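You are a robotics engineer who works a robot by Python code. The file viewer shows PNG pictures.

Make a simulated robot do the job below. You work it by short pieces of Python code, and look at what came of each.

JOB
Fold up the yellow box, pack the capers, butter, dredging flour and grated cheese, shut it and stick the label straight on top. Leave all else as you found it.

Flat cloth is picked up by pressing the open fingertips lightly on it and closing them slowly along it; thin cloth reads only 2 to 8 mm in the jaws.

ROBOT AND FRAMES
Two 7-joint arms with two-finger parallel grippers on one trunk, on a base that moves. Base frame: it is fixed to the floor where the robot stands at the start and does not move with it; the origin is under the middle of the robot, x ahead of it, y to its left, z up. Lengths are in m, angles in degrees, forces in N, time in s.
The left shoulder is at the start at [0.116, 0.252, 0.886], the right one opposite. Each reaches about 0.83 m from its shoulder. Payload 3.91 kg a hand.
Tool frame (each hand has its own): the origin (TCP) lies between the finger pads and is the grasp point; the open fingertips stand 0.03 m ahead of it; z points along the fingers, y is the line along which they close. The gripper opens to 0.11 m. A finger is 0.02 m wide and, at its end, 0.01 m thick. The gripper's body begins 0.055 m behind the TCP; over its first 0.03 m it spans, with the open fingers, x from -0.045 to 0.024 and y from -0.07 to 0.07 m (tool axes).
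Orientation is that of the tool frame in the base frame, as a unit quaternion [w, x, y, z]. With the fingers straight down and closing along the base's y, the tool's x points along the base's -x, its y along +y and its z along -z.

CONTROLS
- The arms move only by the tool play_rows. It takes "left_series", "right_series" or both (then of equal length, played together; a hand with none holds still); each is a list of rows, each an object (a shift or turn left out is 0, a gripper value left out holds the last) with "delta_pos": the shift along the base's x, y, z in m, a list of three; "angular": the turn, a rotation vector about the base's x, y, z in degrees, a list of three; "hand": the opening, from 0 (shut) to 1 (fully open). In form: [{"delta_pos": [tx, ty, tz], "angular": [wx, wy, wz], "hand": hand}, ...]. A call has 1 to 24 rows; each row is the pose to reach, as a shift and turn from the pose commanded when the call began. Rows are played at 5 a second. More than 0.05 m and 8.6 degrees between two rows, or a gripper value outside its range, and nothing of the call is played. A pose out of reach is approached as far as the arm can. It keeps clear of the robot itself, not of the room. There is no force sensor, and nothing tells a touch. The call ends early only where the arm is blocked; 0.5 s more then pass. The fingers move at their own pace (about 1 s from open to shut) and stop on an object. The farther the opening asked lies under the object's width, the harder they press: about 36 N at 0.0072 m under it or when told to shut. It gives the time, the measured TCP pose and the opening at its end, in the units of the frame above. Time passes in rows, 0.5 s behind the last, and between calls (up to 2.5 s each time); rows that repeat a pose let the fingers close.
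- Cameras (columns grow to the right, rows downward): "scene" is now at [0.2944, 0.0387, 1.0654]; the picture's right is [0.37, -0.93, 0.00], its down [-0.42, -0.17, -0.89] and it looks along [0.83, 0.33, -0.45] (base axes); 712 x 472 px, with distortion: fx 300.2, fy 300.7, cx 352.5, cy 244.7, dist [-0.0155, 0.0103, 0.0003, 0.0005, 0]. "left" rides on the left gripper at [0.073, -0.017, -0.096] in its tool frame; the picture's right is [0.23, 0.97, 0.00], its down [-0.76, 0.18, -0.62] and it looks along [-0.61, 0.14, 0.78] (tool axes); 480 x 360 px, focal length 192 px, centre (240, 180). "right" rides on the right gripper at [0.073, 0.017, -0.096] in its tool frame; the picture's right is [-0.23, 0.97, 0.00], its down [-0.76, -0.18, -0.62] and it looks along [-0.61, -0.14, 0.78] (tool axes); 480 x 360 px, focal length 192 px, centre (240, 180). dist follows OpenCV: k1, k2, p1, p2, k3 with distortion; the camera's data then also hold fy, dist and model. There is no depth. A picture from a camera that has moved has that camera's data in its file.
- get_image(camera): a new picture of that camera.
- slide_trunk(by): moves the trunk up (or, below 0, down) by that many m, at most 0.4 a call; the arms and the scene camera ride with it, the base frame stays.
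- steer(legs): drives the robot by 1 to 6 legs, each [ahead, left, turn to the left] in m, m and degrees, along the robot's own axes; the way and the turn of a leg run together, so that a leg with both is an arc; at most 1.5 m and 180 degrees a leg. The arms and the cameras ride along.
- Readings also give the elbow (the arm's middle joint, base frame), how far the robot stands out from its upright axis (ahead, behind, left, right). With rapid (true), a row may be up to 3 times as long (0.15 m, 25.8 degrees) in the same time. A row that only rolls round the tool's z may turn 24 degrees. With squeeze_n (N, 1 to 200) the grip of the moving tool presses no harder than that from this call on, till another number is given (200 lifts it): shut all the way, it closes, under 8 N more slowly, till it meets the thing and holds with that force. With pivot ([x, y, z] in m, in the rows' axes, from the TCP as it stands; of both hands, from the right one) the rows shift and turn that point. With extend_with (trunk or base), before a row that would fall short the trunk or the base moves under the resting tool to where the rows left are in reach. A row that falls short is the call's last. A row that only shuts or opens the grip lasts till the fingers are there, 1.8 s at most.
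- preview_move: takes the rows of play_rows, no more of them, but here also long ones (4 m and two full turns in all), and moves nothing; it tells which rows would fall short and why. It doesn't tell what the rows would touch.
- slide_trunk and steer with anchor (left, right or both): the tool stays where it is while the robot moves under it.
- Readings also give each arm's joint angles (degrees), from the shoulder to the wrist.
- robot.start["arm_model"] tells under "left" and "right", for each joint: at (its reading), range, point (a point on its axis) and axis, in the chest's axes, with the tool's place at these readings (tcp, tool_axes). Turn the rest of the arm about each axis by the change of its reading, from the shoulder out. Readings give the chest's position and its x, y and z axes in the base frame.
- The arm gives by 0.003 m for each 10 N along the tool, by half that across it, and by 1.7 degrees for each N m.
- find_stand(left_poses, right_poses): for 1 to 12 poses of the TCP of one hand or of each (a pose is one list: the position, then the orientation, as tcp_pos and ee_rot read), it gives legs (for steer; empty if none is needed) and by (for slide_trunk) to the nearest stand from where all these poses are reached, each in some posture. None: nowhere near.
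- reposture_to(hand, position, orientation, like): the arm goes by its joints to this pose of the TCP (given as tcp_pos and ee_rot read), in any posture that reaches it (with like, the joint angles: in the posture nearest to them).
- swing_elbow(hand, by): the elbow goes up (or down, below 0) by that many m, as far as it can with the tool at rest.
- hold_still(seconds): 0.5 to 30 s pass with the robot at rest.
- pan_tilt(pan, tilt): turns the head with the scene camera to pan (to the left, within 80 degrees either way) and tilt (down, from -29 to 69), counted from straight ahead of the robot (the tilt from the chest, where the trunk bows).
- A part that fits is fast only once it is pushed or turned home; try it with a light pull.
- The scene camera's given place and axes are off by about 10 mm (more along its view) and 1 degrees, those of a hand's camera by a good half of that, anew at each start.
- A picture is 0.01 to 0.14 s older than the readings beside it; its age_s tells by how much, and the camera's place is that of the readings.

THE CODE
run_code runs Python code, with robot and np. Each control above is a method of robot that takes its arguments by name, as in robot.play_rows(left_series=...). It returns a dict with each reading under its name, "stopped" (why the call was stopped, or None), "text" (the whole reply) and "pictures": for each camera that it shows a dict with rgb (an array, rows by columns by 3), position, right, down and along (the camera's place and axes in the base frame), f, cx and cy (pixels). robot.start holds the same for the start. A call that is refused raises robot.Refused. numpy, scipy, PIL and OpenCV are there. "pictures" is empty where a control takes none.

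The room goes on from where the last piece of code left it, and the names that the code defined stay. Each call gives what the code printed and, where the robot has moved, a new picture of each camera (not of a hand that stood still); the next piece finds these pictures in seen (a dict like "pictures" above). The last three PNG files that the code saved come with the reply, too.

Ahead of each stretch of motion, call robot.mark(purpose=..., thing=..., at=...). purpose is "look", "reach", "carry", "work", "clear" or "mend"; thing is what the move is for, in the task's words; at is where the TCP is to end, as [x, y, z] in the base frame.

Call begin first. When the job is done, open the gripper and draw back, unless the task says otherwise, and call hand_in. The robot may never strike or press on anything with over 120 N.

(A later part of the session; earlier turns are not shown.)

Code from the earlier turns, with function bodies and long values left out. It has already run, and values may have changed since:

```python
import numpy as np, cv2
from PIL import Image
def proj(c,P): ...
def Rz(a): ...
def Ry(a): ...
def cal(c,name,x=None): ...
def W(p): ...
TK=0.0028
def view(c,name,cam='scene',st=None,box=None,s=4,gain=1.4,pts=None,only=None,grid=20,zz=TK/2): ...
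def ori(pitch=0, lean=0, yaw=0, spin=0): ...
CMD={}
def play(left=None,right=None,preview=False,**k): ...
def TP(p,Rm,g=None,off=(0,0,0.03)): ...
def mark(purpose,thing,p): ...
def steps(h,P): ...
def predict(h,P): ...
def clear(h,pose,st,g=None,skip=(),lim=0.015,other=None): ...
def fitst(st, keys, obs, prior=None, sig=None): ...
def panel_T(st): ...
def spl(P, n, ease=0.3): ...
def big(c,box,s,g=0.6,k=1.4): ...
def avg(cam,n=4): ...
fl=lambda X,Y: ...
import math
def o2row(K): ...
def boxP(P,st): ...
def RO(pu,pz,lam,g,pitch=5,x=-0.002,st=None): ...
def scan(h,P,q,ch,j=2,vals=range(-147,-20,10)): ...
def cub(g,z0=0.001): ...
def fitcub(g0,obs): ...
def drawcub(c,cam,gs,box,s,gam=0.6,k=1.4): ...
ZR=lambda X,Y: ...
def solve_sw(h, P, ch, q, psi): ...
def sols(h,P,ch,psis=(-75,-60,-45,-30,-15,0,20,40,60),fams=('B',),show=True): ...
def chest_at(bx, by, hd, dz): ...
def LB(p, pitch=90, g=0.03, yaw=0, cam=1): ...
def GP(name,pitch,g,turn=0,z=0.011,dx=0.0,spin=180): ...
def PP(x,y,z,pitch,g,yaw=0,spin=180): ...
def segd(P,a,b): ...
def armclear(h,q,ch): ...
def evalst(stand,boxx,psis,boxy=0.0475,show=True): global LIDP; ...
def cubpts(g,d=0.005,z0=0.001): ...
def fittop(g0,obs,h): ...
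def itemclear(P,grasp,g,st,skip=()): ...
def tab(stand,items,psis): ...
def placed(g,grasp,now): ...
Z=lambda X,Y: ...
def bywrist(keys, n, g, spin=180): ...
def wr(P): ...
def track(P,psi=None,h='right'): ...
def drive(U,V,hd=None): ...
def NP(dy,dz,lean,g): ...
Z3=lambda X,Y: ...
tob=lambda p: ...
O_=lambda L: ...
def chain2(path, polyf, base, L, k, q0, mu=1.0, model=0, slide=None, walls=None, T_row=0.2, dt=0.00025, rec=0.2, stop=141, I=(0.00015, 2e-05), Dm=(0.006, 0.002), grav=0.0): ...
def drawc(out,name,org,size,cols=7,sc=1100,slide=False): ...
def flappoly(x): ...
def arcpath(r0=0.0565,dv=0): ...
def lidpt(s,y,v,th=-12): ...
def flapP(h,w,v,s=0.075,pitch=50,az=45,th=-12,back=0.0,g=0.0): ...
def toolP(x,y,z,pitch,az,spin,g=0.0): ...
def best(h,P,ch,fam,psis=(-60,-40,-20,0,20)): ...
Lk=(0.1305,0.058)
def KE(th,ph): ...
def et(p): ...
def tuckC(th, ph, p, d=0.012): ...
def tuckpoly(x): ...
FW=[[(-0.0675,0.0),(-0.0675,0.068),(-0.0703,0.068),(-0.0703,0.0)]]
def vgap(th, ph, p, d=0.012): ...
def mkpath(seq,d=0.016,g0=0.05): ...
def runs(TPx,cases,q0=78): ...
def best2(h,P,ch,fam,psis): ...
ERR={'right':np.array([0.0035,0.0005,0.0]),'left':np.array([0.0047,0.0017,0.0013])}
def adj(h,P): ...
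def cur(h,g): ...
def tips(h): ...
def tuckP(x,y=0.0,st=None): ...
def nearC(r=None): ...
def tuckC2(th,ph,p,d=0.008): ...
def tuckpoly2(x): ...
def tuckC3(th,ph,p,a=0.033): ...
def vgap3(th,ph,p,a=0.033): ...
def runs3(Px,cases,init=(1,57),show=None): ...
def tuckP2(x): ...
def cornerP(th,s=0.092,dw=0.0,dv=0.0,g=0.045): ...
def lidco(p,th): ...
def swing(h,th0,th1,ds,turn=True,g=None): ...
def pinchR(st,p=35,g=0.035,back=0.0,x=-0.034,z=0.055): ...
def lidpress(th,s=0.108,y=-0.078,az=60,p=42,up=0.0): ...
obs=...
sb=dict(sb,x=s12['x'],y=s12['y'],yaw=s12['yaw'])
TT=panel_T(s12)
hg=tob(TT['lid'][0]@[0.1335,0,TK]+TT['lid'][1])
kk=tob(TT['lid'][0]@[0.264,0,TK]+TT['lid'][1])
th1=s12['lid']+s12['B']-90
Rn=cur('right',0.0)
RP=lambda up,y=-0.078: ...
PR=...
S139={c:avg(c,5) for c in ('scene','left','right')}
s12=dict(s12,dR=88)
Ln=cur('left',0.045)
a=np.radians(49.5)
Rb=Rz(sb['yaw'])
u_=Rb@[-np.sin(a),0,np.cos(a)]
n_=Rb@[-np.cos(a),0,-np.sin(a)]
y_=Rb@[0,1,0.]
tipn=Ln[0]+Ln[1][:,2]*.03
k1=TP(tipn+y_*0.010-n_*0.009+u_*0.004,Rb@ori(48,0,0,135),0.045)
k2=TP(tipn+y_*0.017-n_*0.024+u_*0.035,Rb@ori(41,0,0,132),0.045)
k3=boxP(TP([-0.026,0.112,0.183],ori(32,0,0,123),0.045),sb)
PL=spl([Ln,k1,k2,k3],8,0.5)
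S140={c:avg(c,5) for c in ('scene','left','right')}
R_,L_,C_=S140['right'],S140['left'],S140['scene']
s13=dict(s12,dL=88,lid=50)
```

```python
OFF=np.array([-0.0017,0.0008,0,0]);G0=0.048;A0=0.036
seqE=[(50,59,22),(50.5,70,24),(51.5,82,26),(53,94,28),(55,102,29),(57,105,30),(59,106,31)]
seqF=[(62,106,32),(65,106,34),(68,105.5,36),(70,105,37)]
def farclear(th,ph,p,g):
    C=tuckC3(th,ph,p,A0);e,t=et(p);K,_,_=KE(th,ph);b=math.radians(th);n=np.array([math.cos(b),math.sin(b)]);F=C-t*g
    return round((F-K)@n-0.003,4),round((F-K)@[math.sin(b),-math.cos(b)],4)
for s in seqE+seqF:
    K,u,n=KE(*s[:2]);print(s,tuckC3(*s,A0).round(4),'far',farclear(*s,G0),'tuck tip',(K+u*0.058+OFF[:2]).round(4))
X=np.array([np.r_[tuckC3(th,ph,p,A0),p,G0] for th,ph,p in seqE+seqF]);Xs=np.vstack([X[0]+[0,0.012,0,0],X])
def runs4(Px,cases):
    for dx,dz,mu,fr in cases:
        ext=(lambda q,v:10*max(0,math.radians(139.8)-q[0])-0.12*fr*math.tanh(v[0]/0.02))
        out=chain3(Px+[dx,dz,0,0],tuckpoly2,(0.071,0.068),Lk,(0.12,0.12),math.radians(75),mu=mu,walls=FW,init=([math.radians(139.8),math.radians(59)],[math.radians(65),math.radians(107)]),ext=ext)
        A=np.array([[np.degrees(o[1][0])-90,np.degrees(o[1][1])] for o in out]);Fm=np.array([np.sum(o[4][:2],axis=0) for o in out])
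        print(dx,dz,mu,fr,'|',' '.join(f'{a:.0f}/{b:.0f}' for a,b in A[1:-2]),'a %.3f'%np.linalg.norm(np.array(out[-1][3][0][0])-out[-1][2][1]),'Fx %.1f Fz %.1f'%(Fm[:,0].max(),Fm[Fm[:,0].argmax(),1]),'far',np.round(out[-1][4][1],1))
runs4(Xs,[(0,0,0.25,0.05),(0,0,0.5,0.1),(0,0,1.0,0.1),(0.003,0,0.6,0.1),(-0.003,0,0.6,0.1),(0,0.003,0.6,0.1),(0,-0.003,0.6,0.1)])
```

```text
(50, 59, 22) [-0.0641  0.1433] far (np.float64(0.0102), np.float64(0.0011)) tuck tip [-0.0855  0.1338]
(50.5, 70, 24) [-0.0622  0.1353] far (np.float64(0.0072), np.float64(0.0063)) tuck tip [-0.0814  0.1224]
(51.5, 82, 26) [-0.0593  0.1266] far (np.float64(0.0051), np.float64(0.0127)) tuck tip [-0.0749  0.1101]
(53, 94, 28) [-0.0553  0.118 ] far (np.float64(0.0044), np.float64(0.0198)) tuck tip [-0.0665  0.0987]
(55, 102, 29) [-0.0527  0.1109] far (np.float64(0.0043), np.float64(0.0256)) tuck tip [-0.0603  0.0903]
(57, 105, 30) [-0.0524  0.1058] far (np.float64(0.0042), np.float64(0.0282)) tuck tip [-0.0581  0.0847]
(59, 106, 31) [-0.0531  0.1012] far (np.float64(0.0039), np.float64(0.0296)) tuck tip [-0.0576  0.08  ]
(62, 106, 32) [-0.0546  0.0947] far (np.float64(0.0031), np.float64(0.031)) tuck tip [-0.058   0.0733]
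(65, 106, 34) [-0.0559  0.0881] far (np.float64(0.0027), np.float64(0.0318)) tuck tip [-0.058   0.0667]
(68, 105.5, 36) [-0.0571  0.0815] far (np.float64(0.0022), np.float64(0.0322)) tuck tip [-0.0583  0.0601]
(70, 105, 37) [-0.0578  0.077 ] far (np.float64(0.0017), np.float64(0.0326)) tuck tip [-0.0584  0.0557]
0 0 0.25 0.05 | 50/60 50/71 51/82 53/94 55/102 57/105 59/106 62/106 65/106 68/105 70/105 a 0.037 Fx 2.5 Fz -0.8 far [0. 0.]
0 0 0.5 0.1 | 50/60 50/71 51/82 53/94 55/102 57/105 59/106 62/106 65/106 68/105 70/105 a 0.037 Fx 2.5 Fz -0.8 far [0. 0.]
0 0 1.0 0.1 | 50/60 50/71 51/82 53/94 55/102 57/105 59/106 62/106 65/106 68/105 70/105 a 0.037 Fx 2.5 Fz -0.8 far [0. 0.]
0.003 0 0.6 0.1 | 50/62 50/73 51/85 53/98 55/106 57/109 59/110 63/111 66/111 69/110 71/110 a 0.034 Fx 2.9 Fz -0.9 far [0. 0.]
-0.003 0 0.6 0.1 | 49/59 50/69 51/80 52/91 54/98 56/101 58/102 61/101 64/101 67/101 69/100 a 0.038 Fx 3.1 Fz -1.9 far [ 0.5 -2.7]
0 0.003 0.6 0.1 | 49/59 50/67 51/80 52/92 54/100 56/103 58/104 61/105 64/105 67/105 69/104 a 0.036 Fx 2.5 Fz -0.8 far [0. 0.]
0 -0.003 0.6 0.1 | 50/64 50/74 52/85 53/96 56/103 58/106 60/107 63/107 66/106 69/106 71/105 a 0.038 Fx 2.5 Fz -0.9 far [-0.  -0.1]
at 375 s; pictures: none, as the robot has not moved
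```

```python
G0=0.046
ERR['left']=np.array([0.005,0.002,0.0024])
def tuckP3(x,y=0.004):
    x=np.array(x,float)+OFF;e,t=et(x[2]);return tuckP(np.r_[x[:2]-t*0.002,x[2],x[3]],y=y,st=sb)
X=np.array([np.r_[tuckC3(th,ph,p,A0),p,G0] for th,ph,p in seqE])
Ln=cur('left',0.045)
PL=spl([Ln,boxP(TP([-0.038,0.06,0.184],ori(26,0,0,105),G0),sb),tuckP3(X[0]+[0.001,0.022,0,0],y=0.015),tuckP3(X[0]+[0,0.004,0,0])],9,0.3)+[tuckP3(x) for x in X[1:]]
Ro=cur('right',0.0)
for i,x in enumerate(PL):
    s_=dict(s13,lid=51.4,tuck=59) if i<9 else dict(s13,lid=seqE[i-8][0]+1.6,tuck=seqE[i-8][1])
    print(tob(x[0]+x[1][:,2]*.03),clear('left',x,s_,lim=0.012,other=Ro))
print(steps('left',adj('left',PL)));predict('left',PL)
pv=play(left=adj('left',PL),preview=True)
```

```text
[-0.0282  0.101   0.1841] 
[-0.0312  0.0887  0.1844] 
[-0.0345  0.0749  0.1843] 
[-0.0379  0.0604  0.184 ] 
[-0.0403  0.0444  0.1827] 
[-0.0411  0.0286  0.1798] 
[-0.0415  0.0163  0.176 ] 
[-0.0421  0.0087  0.1684] 
[-0.0426  0.004   0.1575] tuck:f-tip:4
[-0.0411  0.004   0.1463] lid:f+tip:7 tuck:f-tip:0
[-0.0385  0.004   0.1384] lid:f+tip:6 tuck:f-tip:-0
[-0.035   0.004   0.1305] lid:f+tip:5 tuck:f-tip:-0
[-0.0326  0.004   0.1238] lid:f+tip:4 tuck:f-tip:-1
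[-0.0325  0.004   0.1191] lid:f+tip:5 tuck:f-tip:-1
[-0.0333  0.004   0.1149] lid:f+tip:4 tuck:f-tip:-1
(np.float64(0.016), np.float64(6.3))
left err 0.0 margin [ 60.  19.  45.  35.  94.  17. 154.] step 5.0 end [ 104.   -4. -102.   88.   55.  -86.   17.] elbow end [-0.13  0.31  0.37] y range 0.31 0.42
every row is in reach
at 375 s; pictures: scene
```

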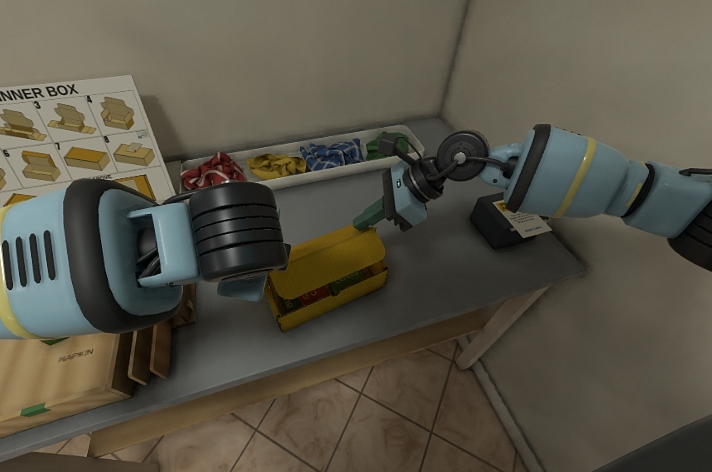

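```python
mark('work','tuck of the yellow box lid',PL[-1][0])
r=play(left=adj('left',PL))
S141={c:avg(c,5) for c in ('scene','left','right')}
R_,L_,C_=S141['right'],S141['left'],S141['scene']
s14=dict(s13,lid=60.6,tuck=105)
view(C_,'a.png','scene',s14,box=(235,190,420,345),s=6,gain=1.6,only=['F','lid','tuck','sL','sR'])
view(L_,'b.png','left',s14,box=(110,0,340,250),s=4.5,gain=2.2,only=['F','lid','tuck'])
view(R_,'c.png','right',s14,box=(60,0,380,260),s=3.5,gain=1.8,only=['F','lid','tuck','sR'])
print(nearC())
```

```text
t 378.1 stopped None
  left tcp [-0.01    0.0284  0.1412] tip [0.0055 0.031  0.1157] err mm [4.6 1.5 3. ] deg [-0.3 -0.8 -0.6] gap 0.045 
     q [90.4, -2.5, -88.6, 89.2, 40.1, -96.2, 7.7] elbow [-0.14  0.32  0.3 ]
  right tcp [ 0.0452 -0.0614  0.1675] tip [ 0.0515 -0.0412  0.1462] err mm [ 3.9  1.3 -1.3] deg [-0.1  0.1  0.1] gap 0.0 
     q [86.8, 53.3, -77.8, 99.3, -78.7, 47.5, -36.7] elbow [-0.22 -0.39  0.33]
(array([-0.0527,  0.0033,  0.1039]), array([-0.0144,  0.0031,  0.1275]), np.float64(31.731688067632586))
at 378 s; pictures: scene, left, a.png, b.png, c.png
```

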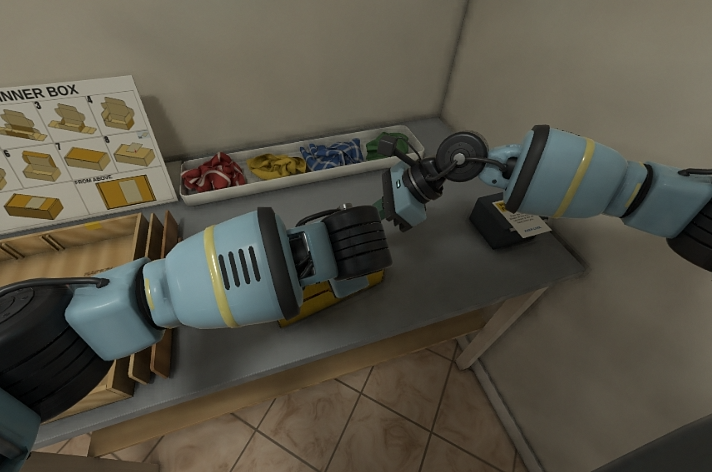

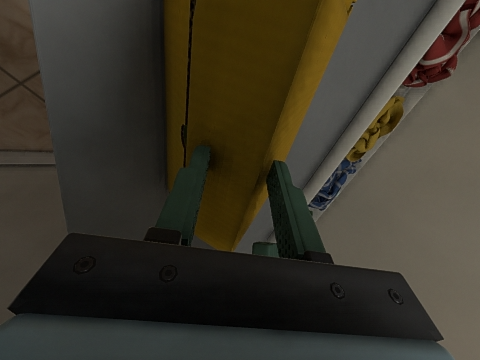

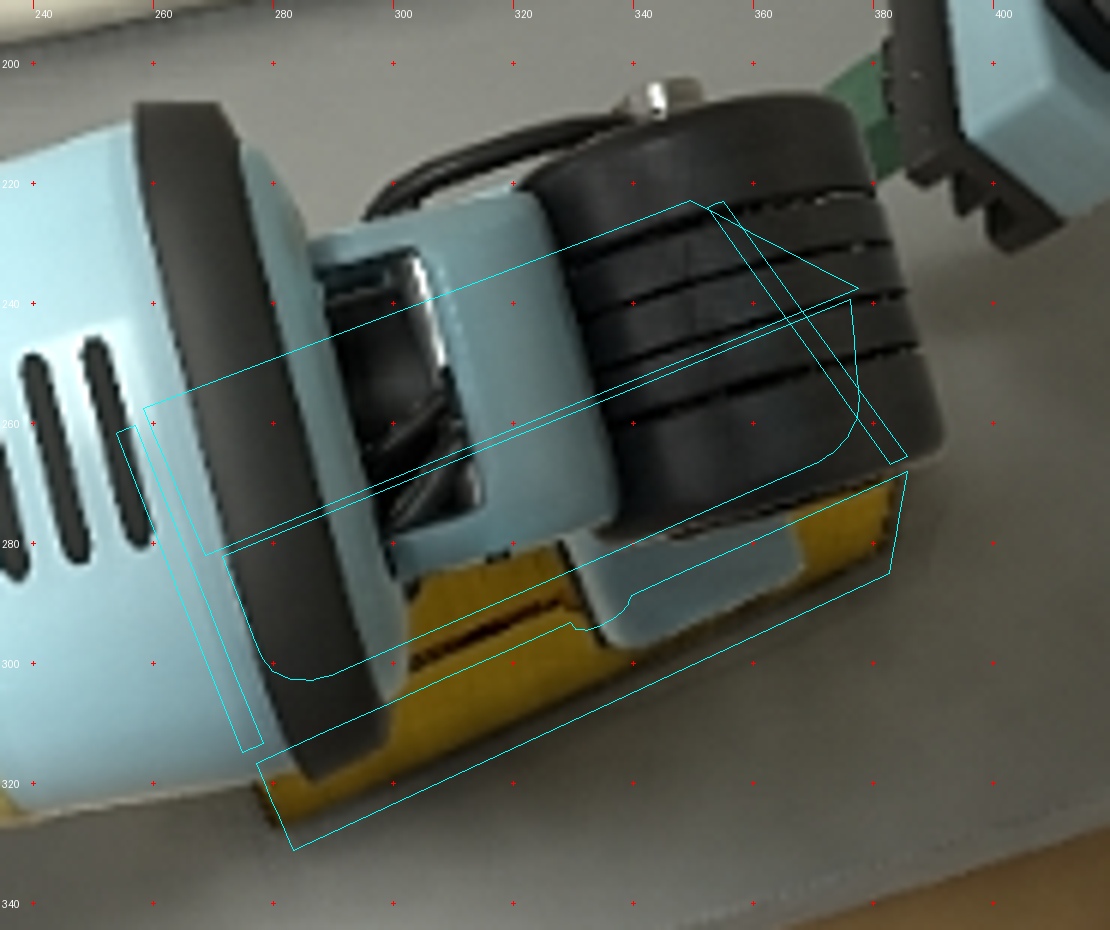

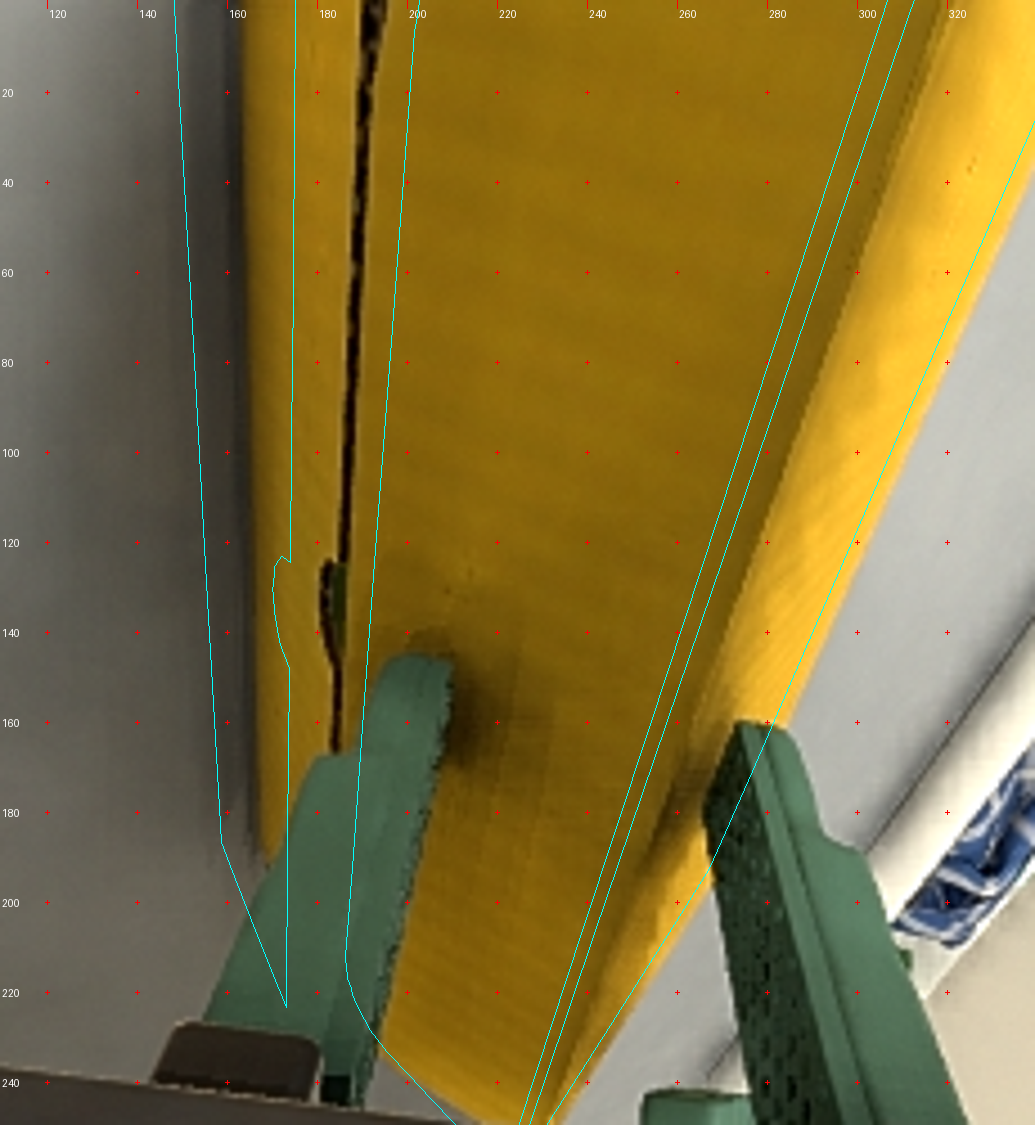

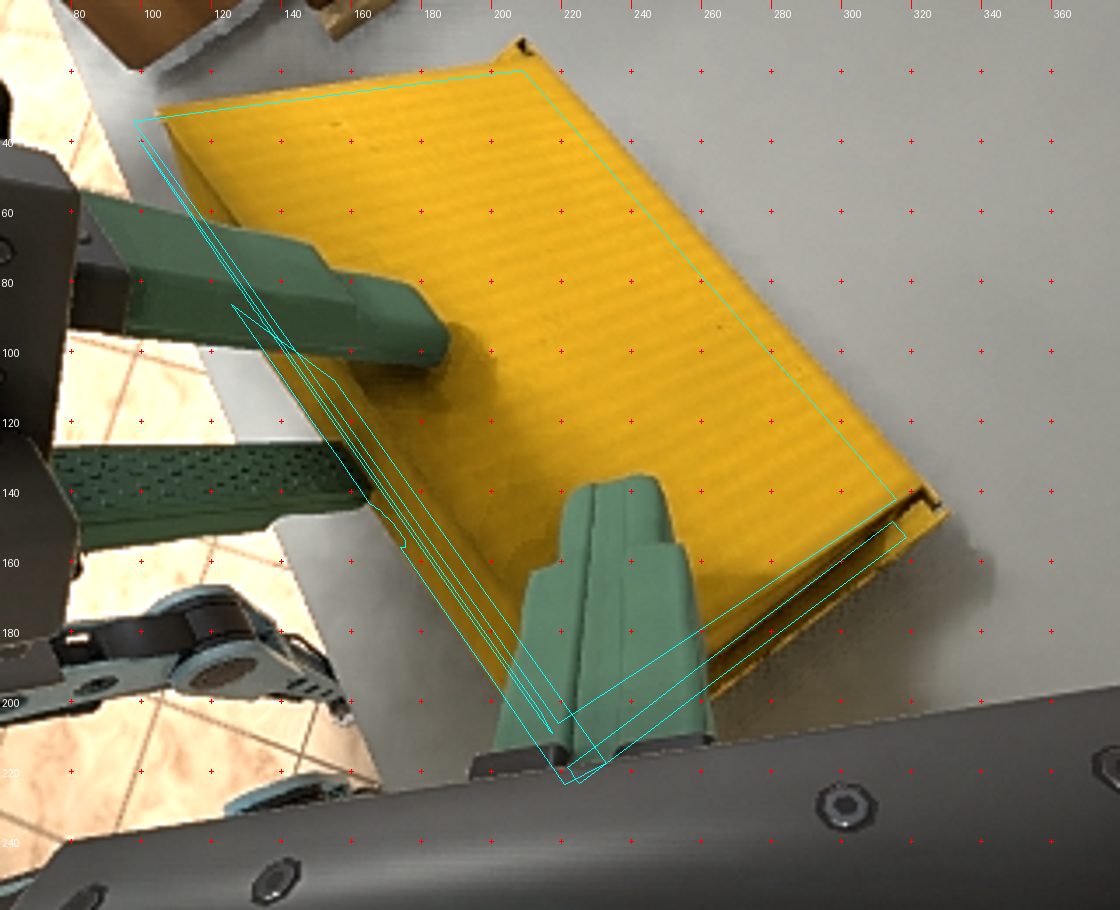

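```python
big(L_,(150,0,230,180),7,0.55,1.9).save('a.png')
obs=[(R_,'right','B',(0.1335,-0.1124),(326,142.5)),(R_,'right','B',(0.1335,0.1124),(209.5,12.5)),(R_,'right','lid',(0.264,0.104),(105,31.3)),(C_,'scene','base',(-0.0675,0.115,0),(279.3,327.3)),(L_,'left','F',(-0.1328,0.0105),(185,124.3)),(L_,'left','base',(-0.0675,-0.115,0),(167,190))]
s14=fitst(dict(s14,x=0.05),['x','y','yaw','lid'],obs)
for tk in (85,88,91,94,97):
    TT=panel_T(dict(s14,tuck=tk));f=lambda x,y,z:TT['tuck'][0]@[x,y,z]+TT['tuck'][1]
    sbb=dict(s14);tb=lambda p:(Rz(-s14['yaw'])@(p-[s14['x'],s14['y'],0])).round(4)
    print(tk,'L',proj(cal(L_,'left'),W(np.array([f(0.322,y,0) for y in (0.07,0.04,0.01)]))).round(1).tolist(),'tip outer',tb(f(0.322,0,0)))
TT=panel_T(s14);print('F top outer/inner',[proj(cal(L_,'left'),W(np.array([TT['F'][0]@[-0.1328,y,z]+TT['F'][1] for y in (0.07,0.04,0.011)]))).round(1).tolist() for z in (0,TK)],tb(TT['F'][0]@[-0.1328,0.03,TK]+TT['F'][1]))
view(L_,'b.png','left',dict(s14,tuck=92),box=(110,0,370,250),s=4,gain=2.2,only=['F','lid','tuck'],zz=0)
view(R_,'c.png','right',dict(s14,tuck=92),box=(60,0,380,260),s=3.5,gain=1.8,only=['F','lid','tuck','sR'],zz=0)
```

```text
{'x': 0.0472, 'y': 0.0352, 'yaw': 10.8, 'lid': 61.5} [1.7, 0.3, 0.8, -0.7, -0.5, 0.2, 1.8, 1.1, -0.4, 0.6, -1.1, -4.5]
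85 L [[184.0, 34.5], [182.2, 95.5], [180.9, 139.5]] tip outer [-0.0792  0.      0.0883]
88 L [[187.4, 34.8], [185.1, 94.5], [183.5, 137.9]] tip outer [-0.0768 -0.      0.0865]
91 L [[191.0, 35.2], [188.2, 93.7], [186.1, 136.5]] tip outer [-0.0742  0.      0.0848]
94 L [[194.6, 35.6], [191.3, 93.0], [188.9, 135.2]] tip outer [-0.0716  0.      0.0833]
97 L [[198.3, 36.1], [194.5, 92.4], [191.7, 134.0]] tip outer [-0.0689 -0.      0.0819]
F top outer/inner [[[186.1, 30.9], [184.2, 84.9], [182.9, 124.3]], [[190.7, 31.9], [188.2, 85.2], [186.4, 124.2]]] [-0.0681  0.03    0.0681]
at 378 s; pictures: a.png, b.png, c.png
```

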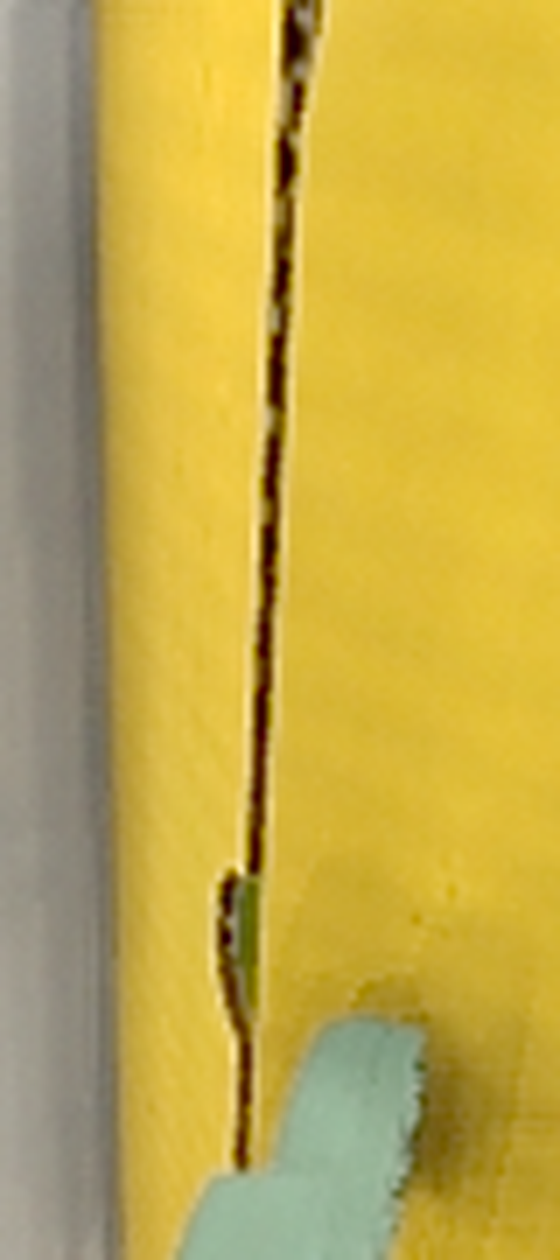

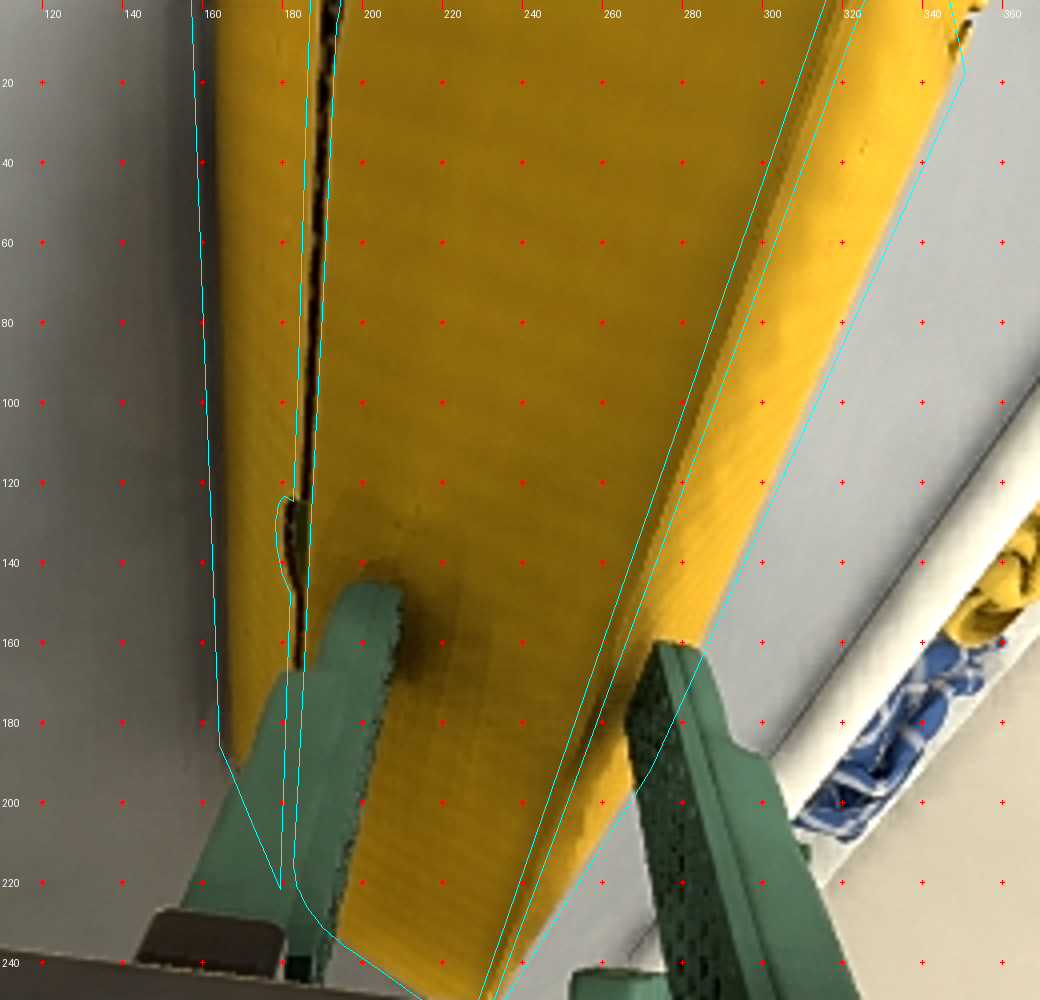

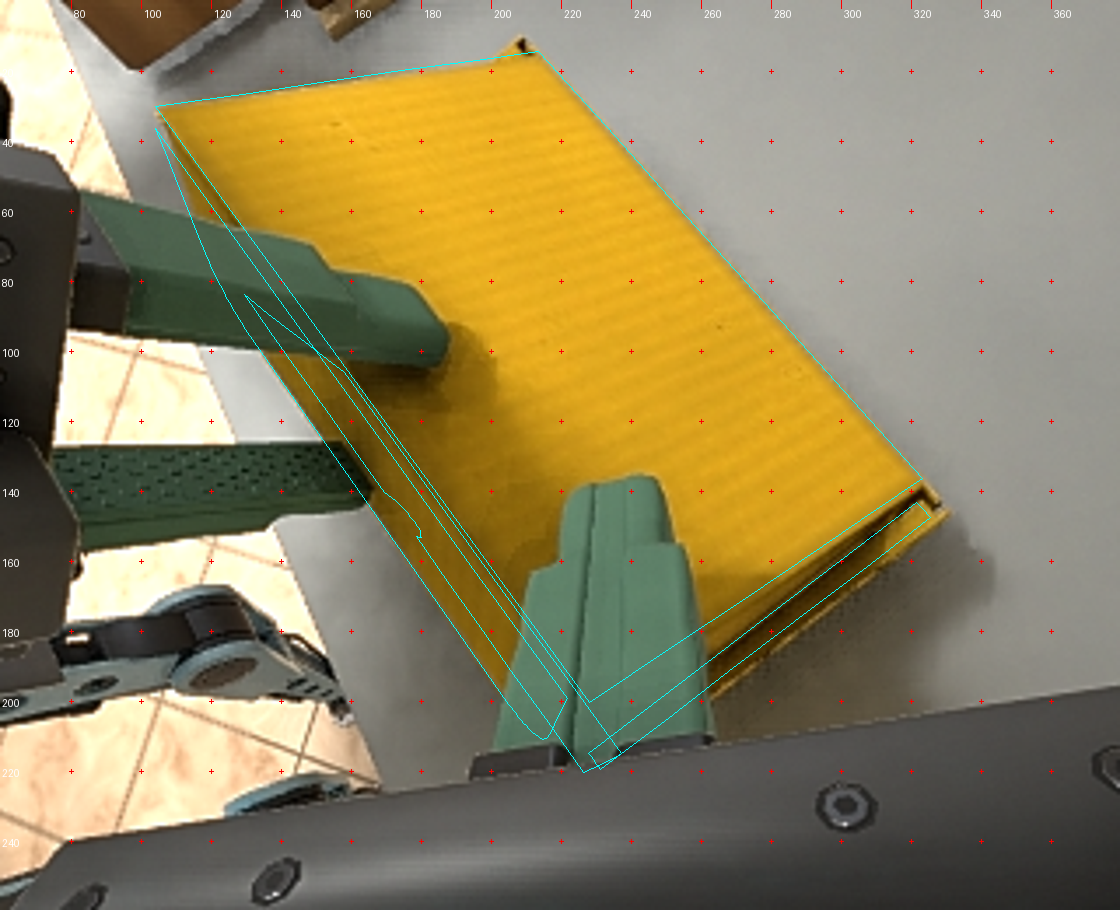

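```python
sb=dict(sb,x=s14['x'],y=s14['y'],yaw=s14['yaw'])
p0,R0=CMD['left'];sh=Rz(sb['yaw'])@[0.0012,0,0.0005]
mark('work','tuck of the yellow box lid',p0+sh)
r=play(left=[(p0+sh,R0,0.039)])
S142={c:avg(c,5) for c in ('scene','left','right')}
R_,L_,C_=S142['right'],S142['left'],S142['scene']
s15=dict(s14,lid=62,tuck=104)
view(L_,'b.png','left',s15,box=(110,0,370,250),s=4,gain=2.2,only=['F','lid','tuck'],zz=0)
view(R_,'c.png','right',s15,box=(60,0,380,260),s=3.5,gain=1.8,only=['F','lid','tuck','sR'],zz=0)
print(nearC())
```

```text
t 378.5 stopped None
  left tcp [-0.0091  0.0292  0.1413] tip [0.0064 0.0318 0.1158] err mm [4.3 2.1 2.6] deg [-0.3 -0.8 -0.6] gap 0.0397 
     q [90.5, -2.5, -88.6, 89.1, 40.2, -96.2, 7.6] elbow [-0.14  0.32  0.3 ]
  right tcp [ 0.0454 -0.0616  0.1675] tip [ 0.0517 -0.0414  0.1462] err mm [ 4.2  1.1 -1.3] deg [-0.1  0.1  0.1] gap 0.0 
     q [86.8, 53.4, -77.8, 99.3, -78.7, 47.5, -36.6] elbow [-0.22 -0.39  0.33]
(array([-0.0576,  0.0044,  0.1053]), array([-0.0239,  0.0041,  0.1262]), np.float64(31.731688067632586))
at 379 s; pictures: scene, left, b.png, c.png
```

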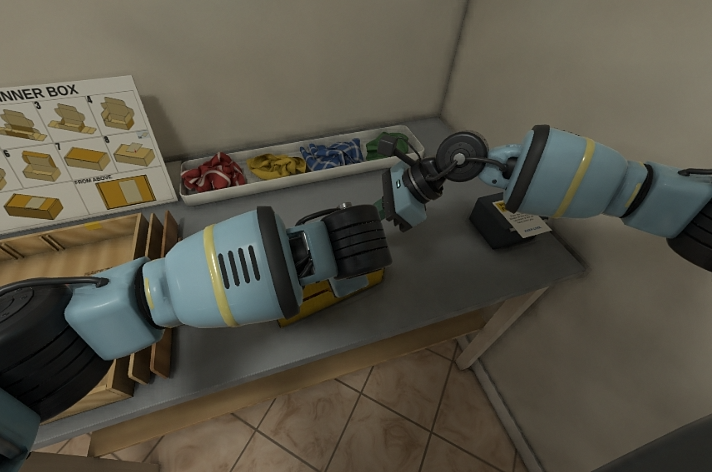

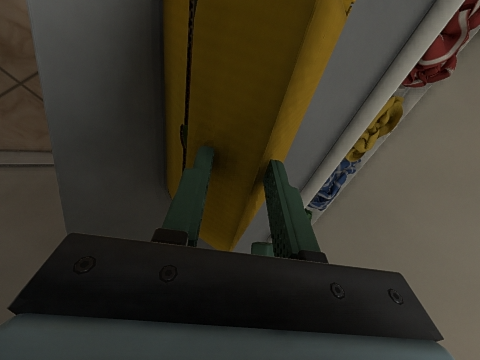

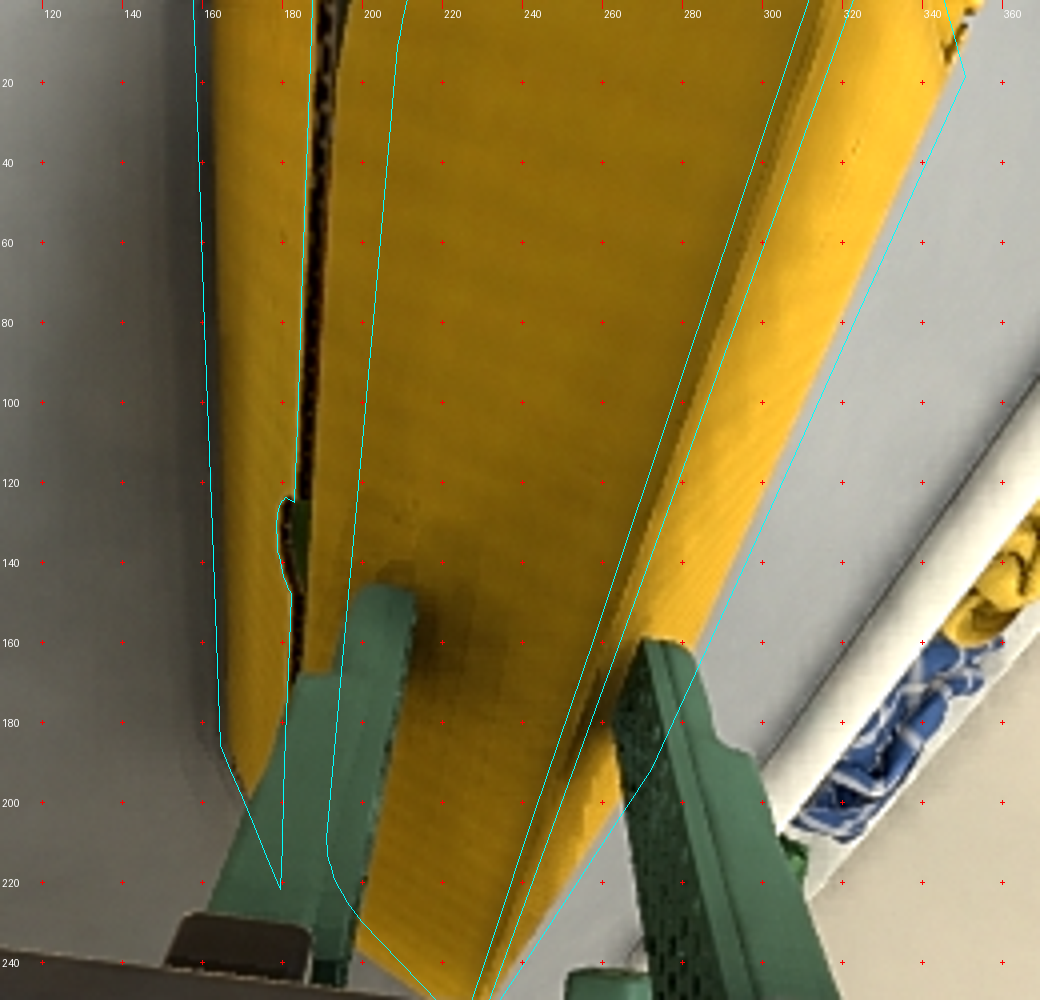

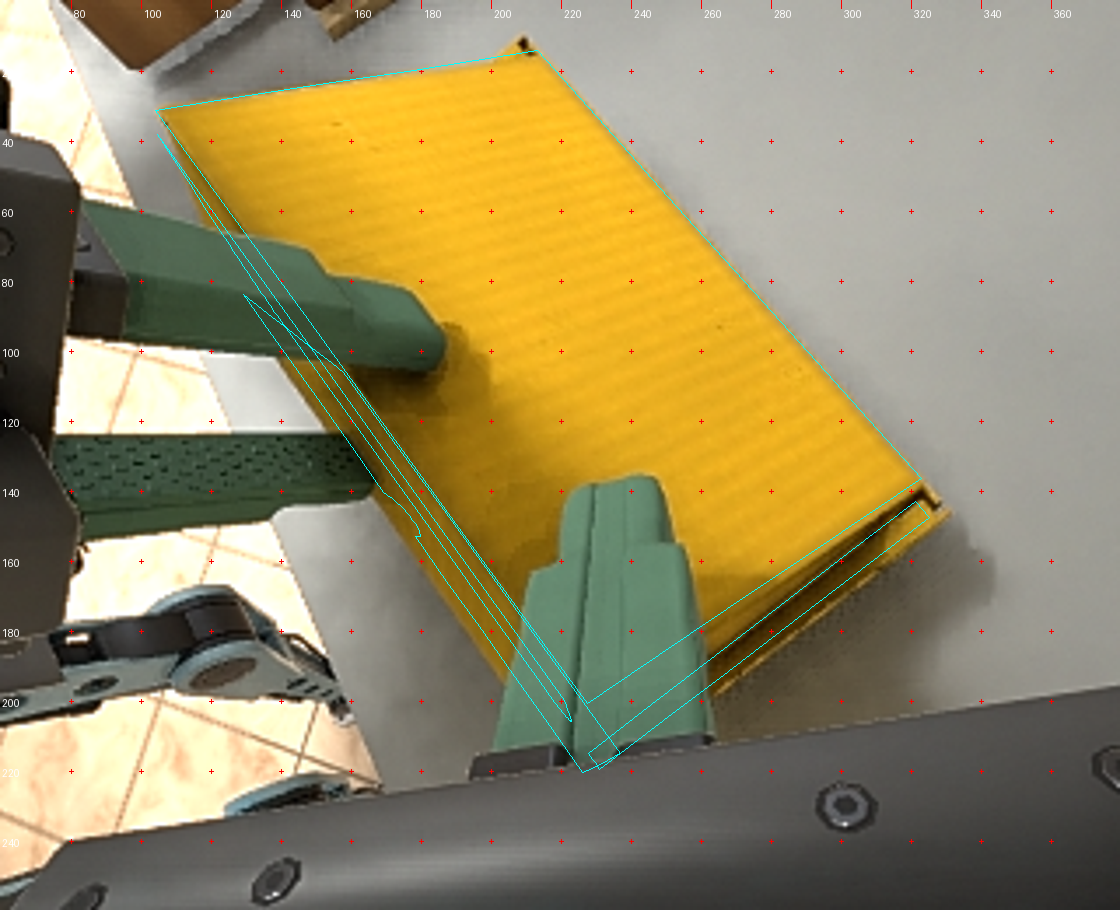

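```python
A_,B_=S141['left'],S142['left']
def prof(c,v,u0,u1): return np.round(c['rgb'][v-2:v+3,u0:u1,0].mean(0)).astype(int).tolist()
for v in (10,40,80,110):
    print(v,prof(A_,v,182,200));print(v,prof(B_,v,182,200))
im=Image.new('RGB',(1400,900));im.paste(big(A_,(160,90,300,270),5,0.55,1.9),(0,0));im.paste(big(B_,(160,90,300,270),5,0.55,1.9),(700,0));im.save('a.png')
im=Image.new('RGB',(1400,1000));im.paste(big(S141['right'],(110,60,210,200),7,0.55,1.5),(0,0));im.paste(big(S142['right'],(110,60,210,200),7,0.55,1.5),(700,0));im.save('b.png')
print(np.array(B_['position'])-A_['position'])
```

```text
10 [77, 77, 76, 75, 75, 75, 76, 73, 28, 16, 17, 28, 51, 66, 65, 65, 65, 65]
10 [75, 75, 74, 74, 74, 74, 75, 32, 19, 21, 31, 38, 18, 35, 67, 66, 66, 66]
40 [73, 72, 71, 72, 72, 73, 57, 13, 7, 31, 69, 66, 64, 64, 63, 64, 64, 63]
40 [72, 71, 72, 72, 73, 69, 17, 5, 11, 26, 35, 63, 61, 60, 61, 61, 61, 61]
80 [69, 68, 67, 67, 70, 19, 7, 28, 62, 60, 60, 60, 61, 61, 62, 61, 62, 62]
80 [68, 68, 69, 75, 20, 4, 8, 18, 41, 60, 58, 58, 58, 58, 60, 60, 60, 60]
110 [65, 65, 67, 61, 15, 13, 56, 59, 58, 58, 58, 58, 58, 58, 58, 58, 58, 58]
110 [64, 66, 65, 16, 6, 13, 32, 62, 60, 60, 59, 59, 58, 58, 57, 57, 57, 57]
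[-0.0002  0.0003  0.0002]
at 379 s; pictures: a.png, b.png
```

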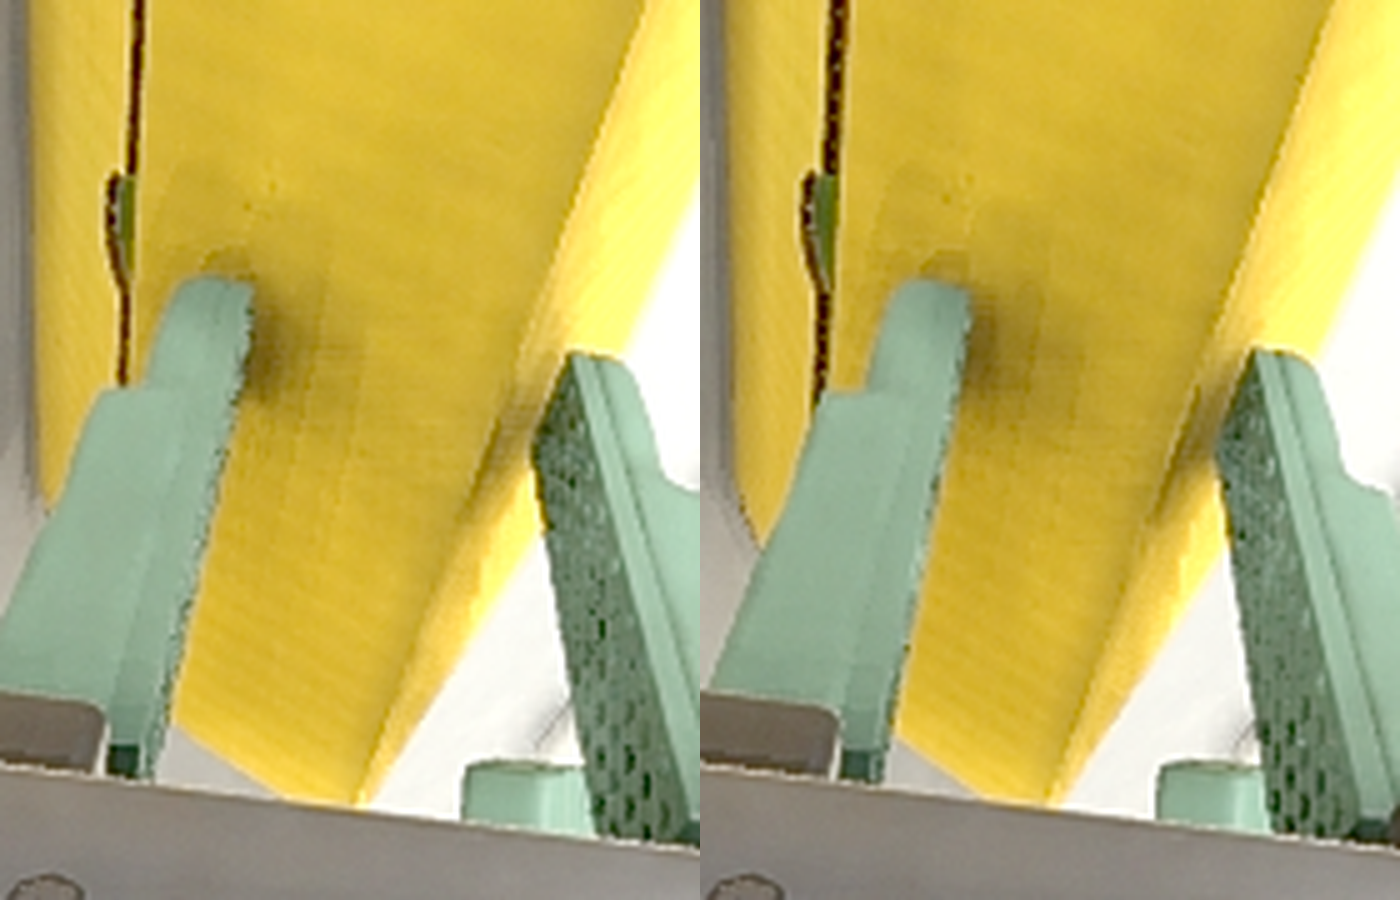

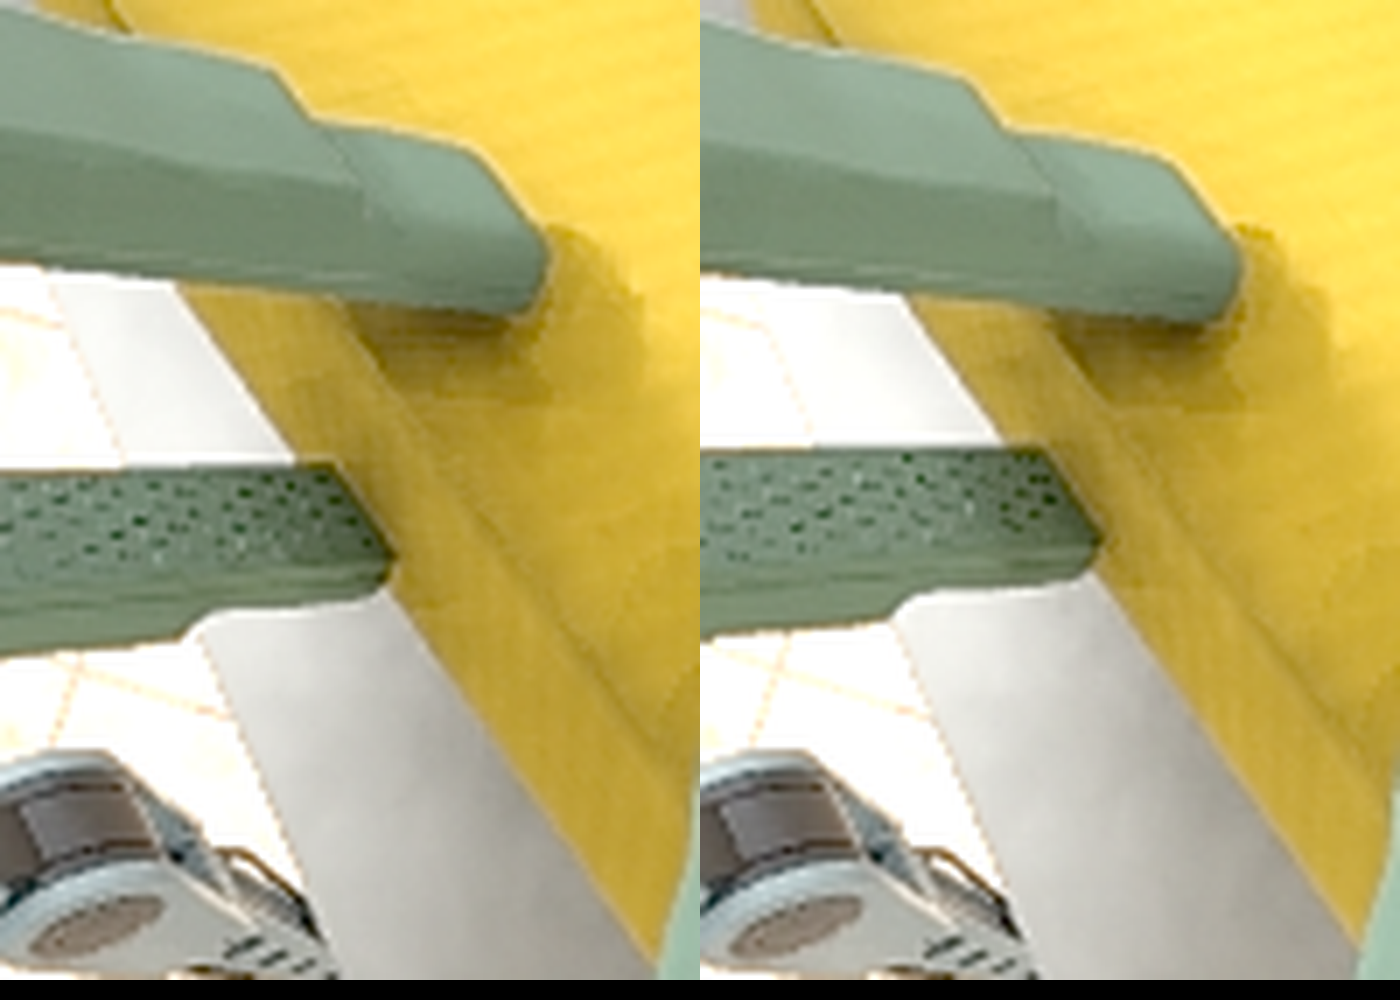

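```python
p0,R0=CMD['left'];Rb=Rz(sb['yaw']);g1=0.035
sgn=1 if (R0@[0,1,0])[2]>0 else -1
def aboutfar(p0,R0,g,dp,shift=(0,0,0),g2=None):
    far=p0+R0@[0,sgn*g/2,0.03];R1=Rb@Ry(-dp)@Rb.T@R0;g2=g if g2 is None else g2
    return (far+Rb@np.array(shift)-R1@[0,sgn*g2/2,0.03],R1,g2)
PL=[aboutfar(p0,R0,g1,4.5),aboutfar(p0,R0,g1,9.5)]
for x in PL: print(tob(x[0]+ERR['left']+x[1]@[0,-sgn*g1/2,0.03]),tob(x[0]+ERR['left']+x[1]@[0,sgn*g1/2,0.03]),clear('left',(x[0]+ERR['left'],x[1],g1),dict(s15,lid=63,tuck=102),lim=0.012,other=cur('right',0.0)))
mark('work','tuck of the yellow box lid',PL[-1][0])
r=play(left=PL)
S143={c:avg(c,5) for c in ('scene','left','right')}
R_,L_,C_=S143['right'],S143['left'],S143['scene']
s15=dict(s14,lid=63.5,tuck=103)
view(L_,'b.png','left',s15,box=(110,0,370,250),s=4,gain=2.2,only=['F','lid','tuck'],zz=0)
view(R_,'c.png','right',s15,box=(60,0,380,260),s=3.5,gain=1.8,only=['F','lid','tuck','sR'],zz=0)
print(nearC())
```

```text
[-0.0539  0.0045  0.1041] [-0.0254  0.0044  0.1244] lid:f+tip:1 tuck:f-tip:-1
[-0.052   0.0045  0.1017] [-0.0254  0.0044  0.1244] lid:f+tip:1 tuck:f-tip:-3
t 379.4 stopped None
  left tcp [-0.0118  0.0284  0.1368] tip [0.0079 0.0317 0.1144] err mm [4.  1.7 3.3] deg [-0.4 -1.2 -0.5] gap 0.0346 
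     q [90.5, -3.2, -93.9, 91.8, 31.1, -97.6, 12.8] elbow [-0.14  0.32  0.3 ]
  right tcp [ 0.0451 -0.0615  0.1675] tip [ 0.0514 -0.0413  0.1462] err mm [ 3.9  1.2 -1.3] deg [-0.1  0.1  0.1] gap 0.0 
     q [86.8, 53.4, -77.8, 99.3, -78.7, 47.5, -36.7] elbow [-0.22 -0.39  0.33]
(array([-0.0523,  0.004 ,  0.1029]), array([-0.0264,  0.0039,  0.1259]), np.float64(41.64039112843875))
at 380 s; pictures: scene, left, b.png, c.png
```

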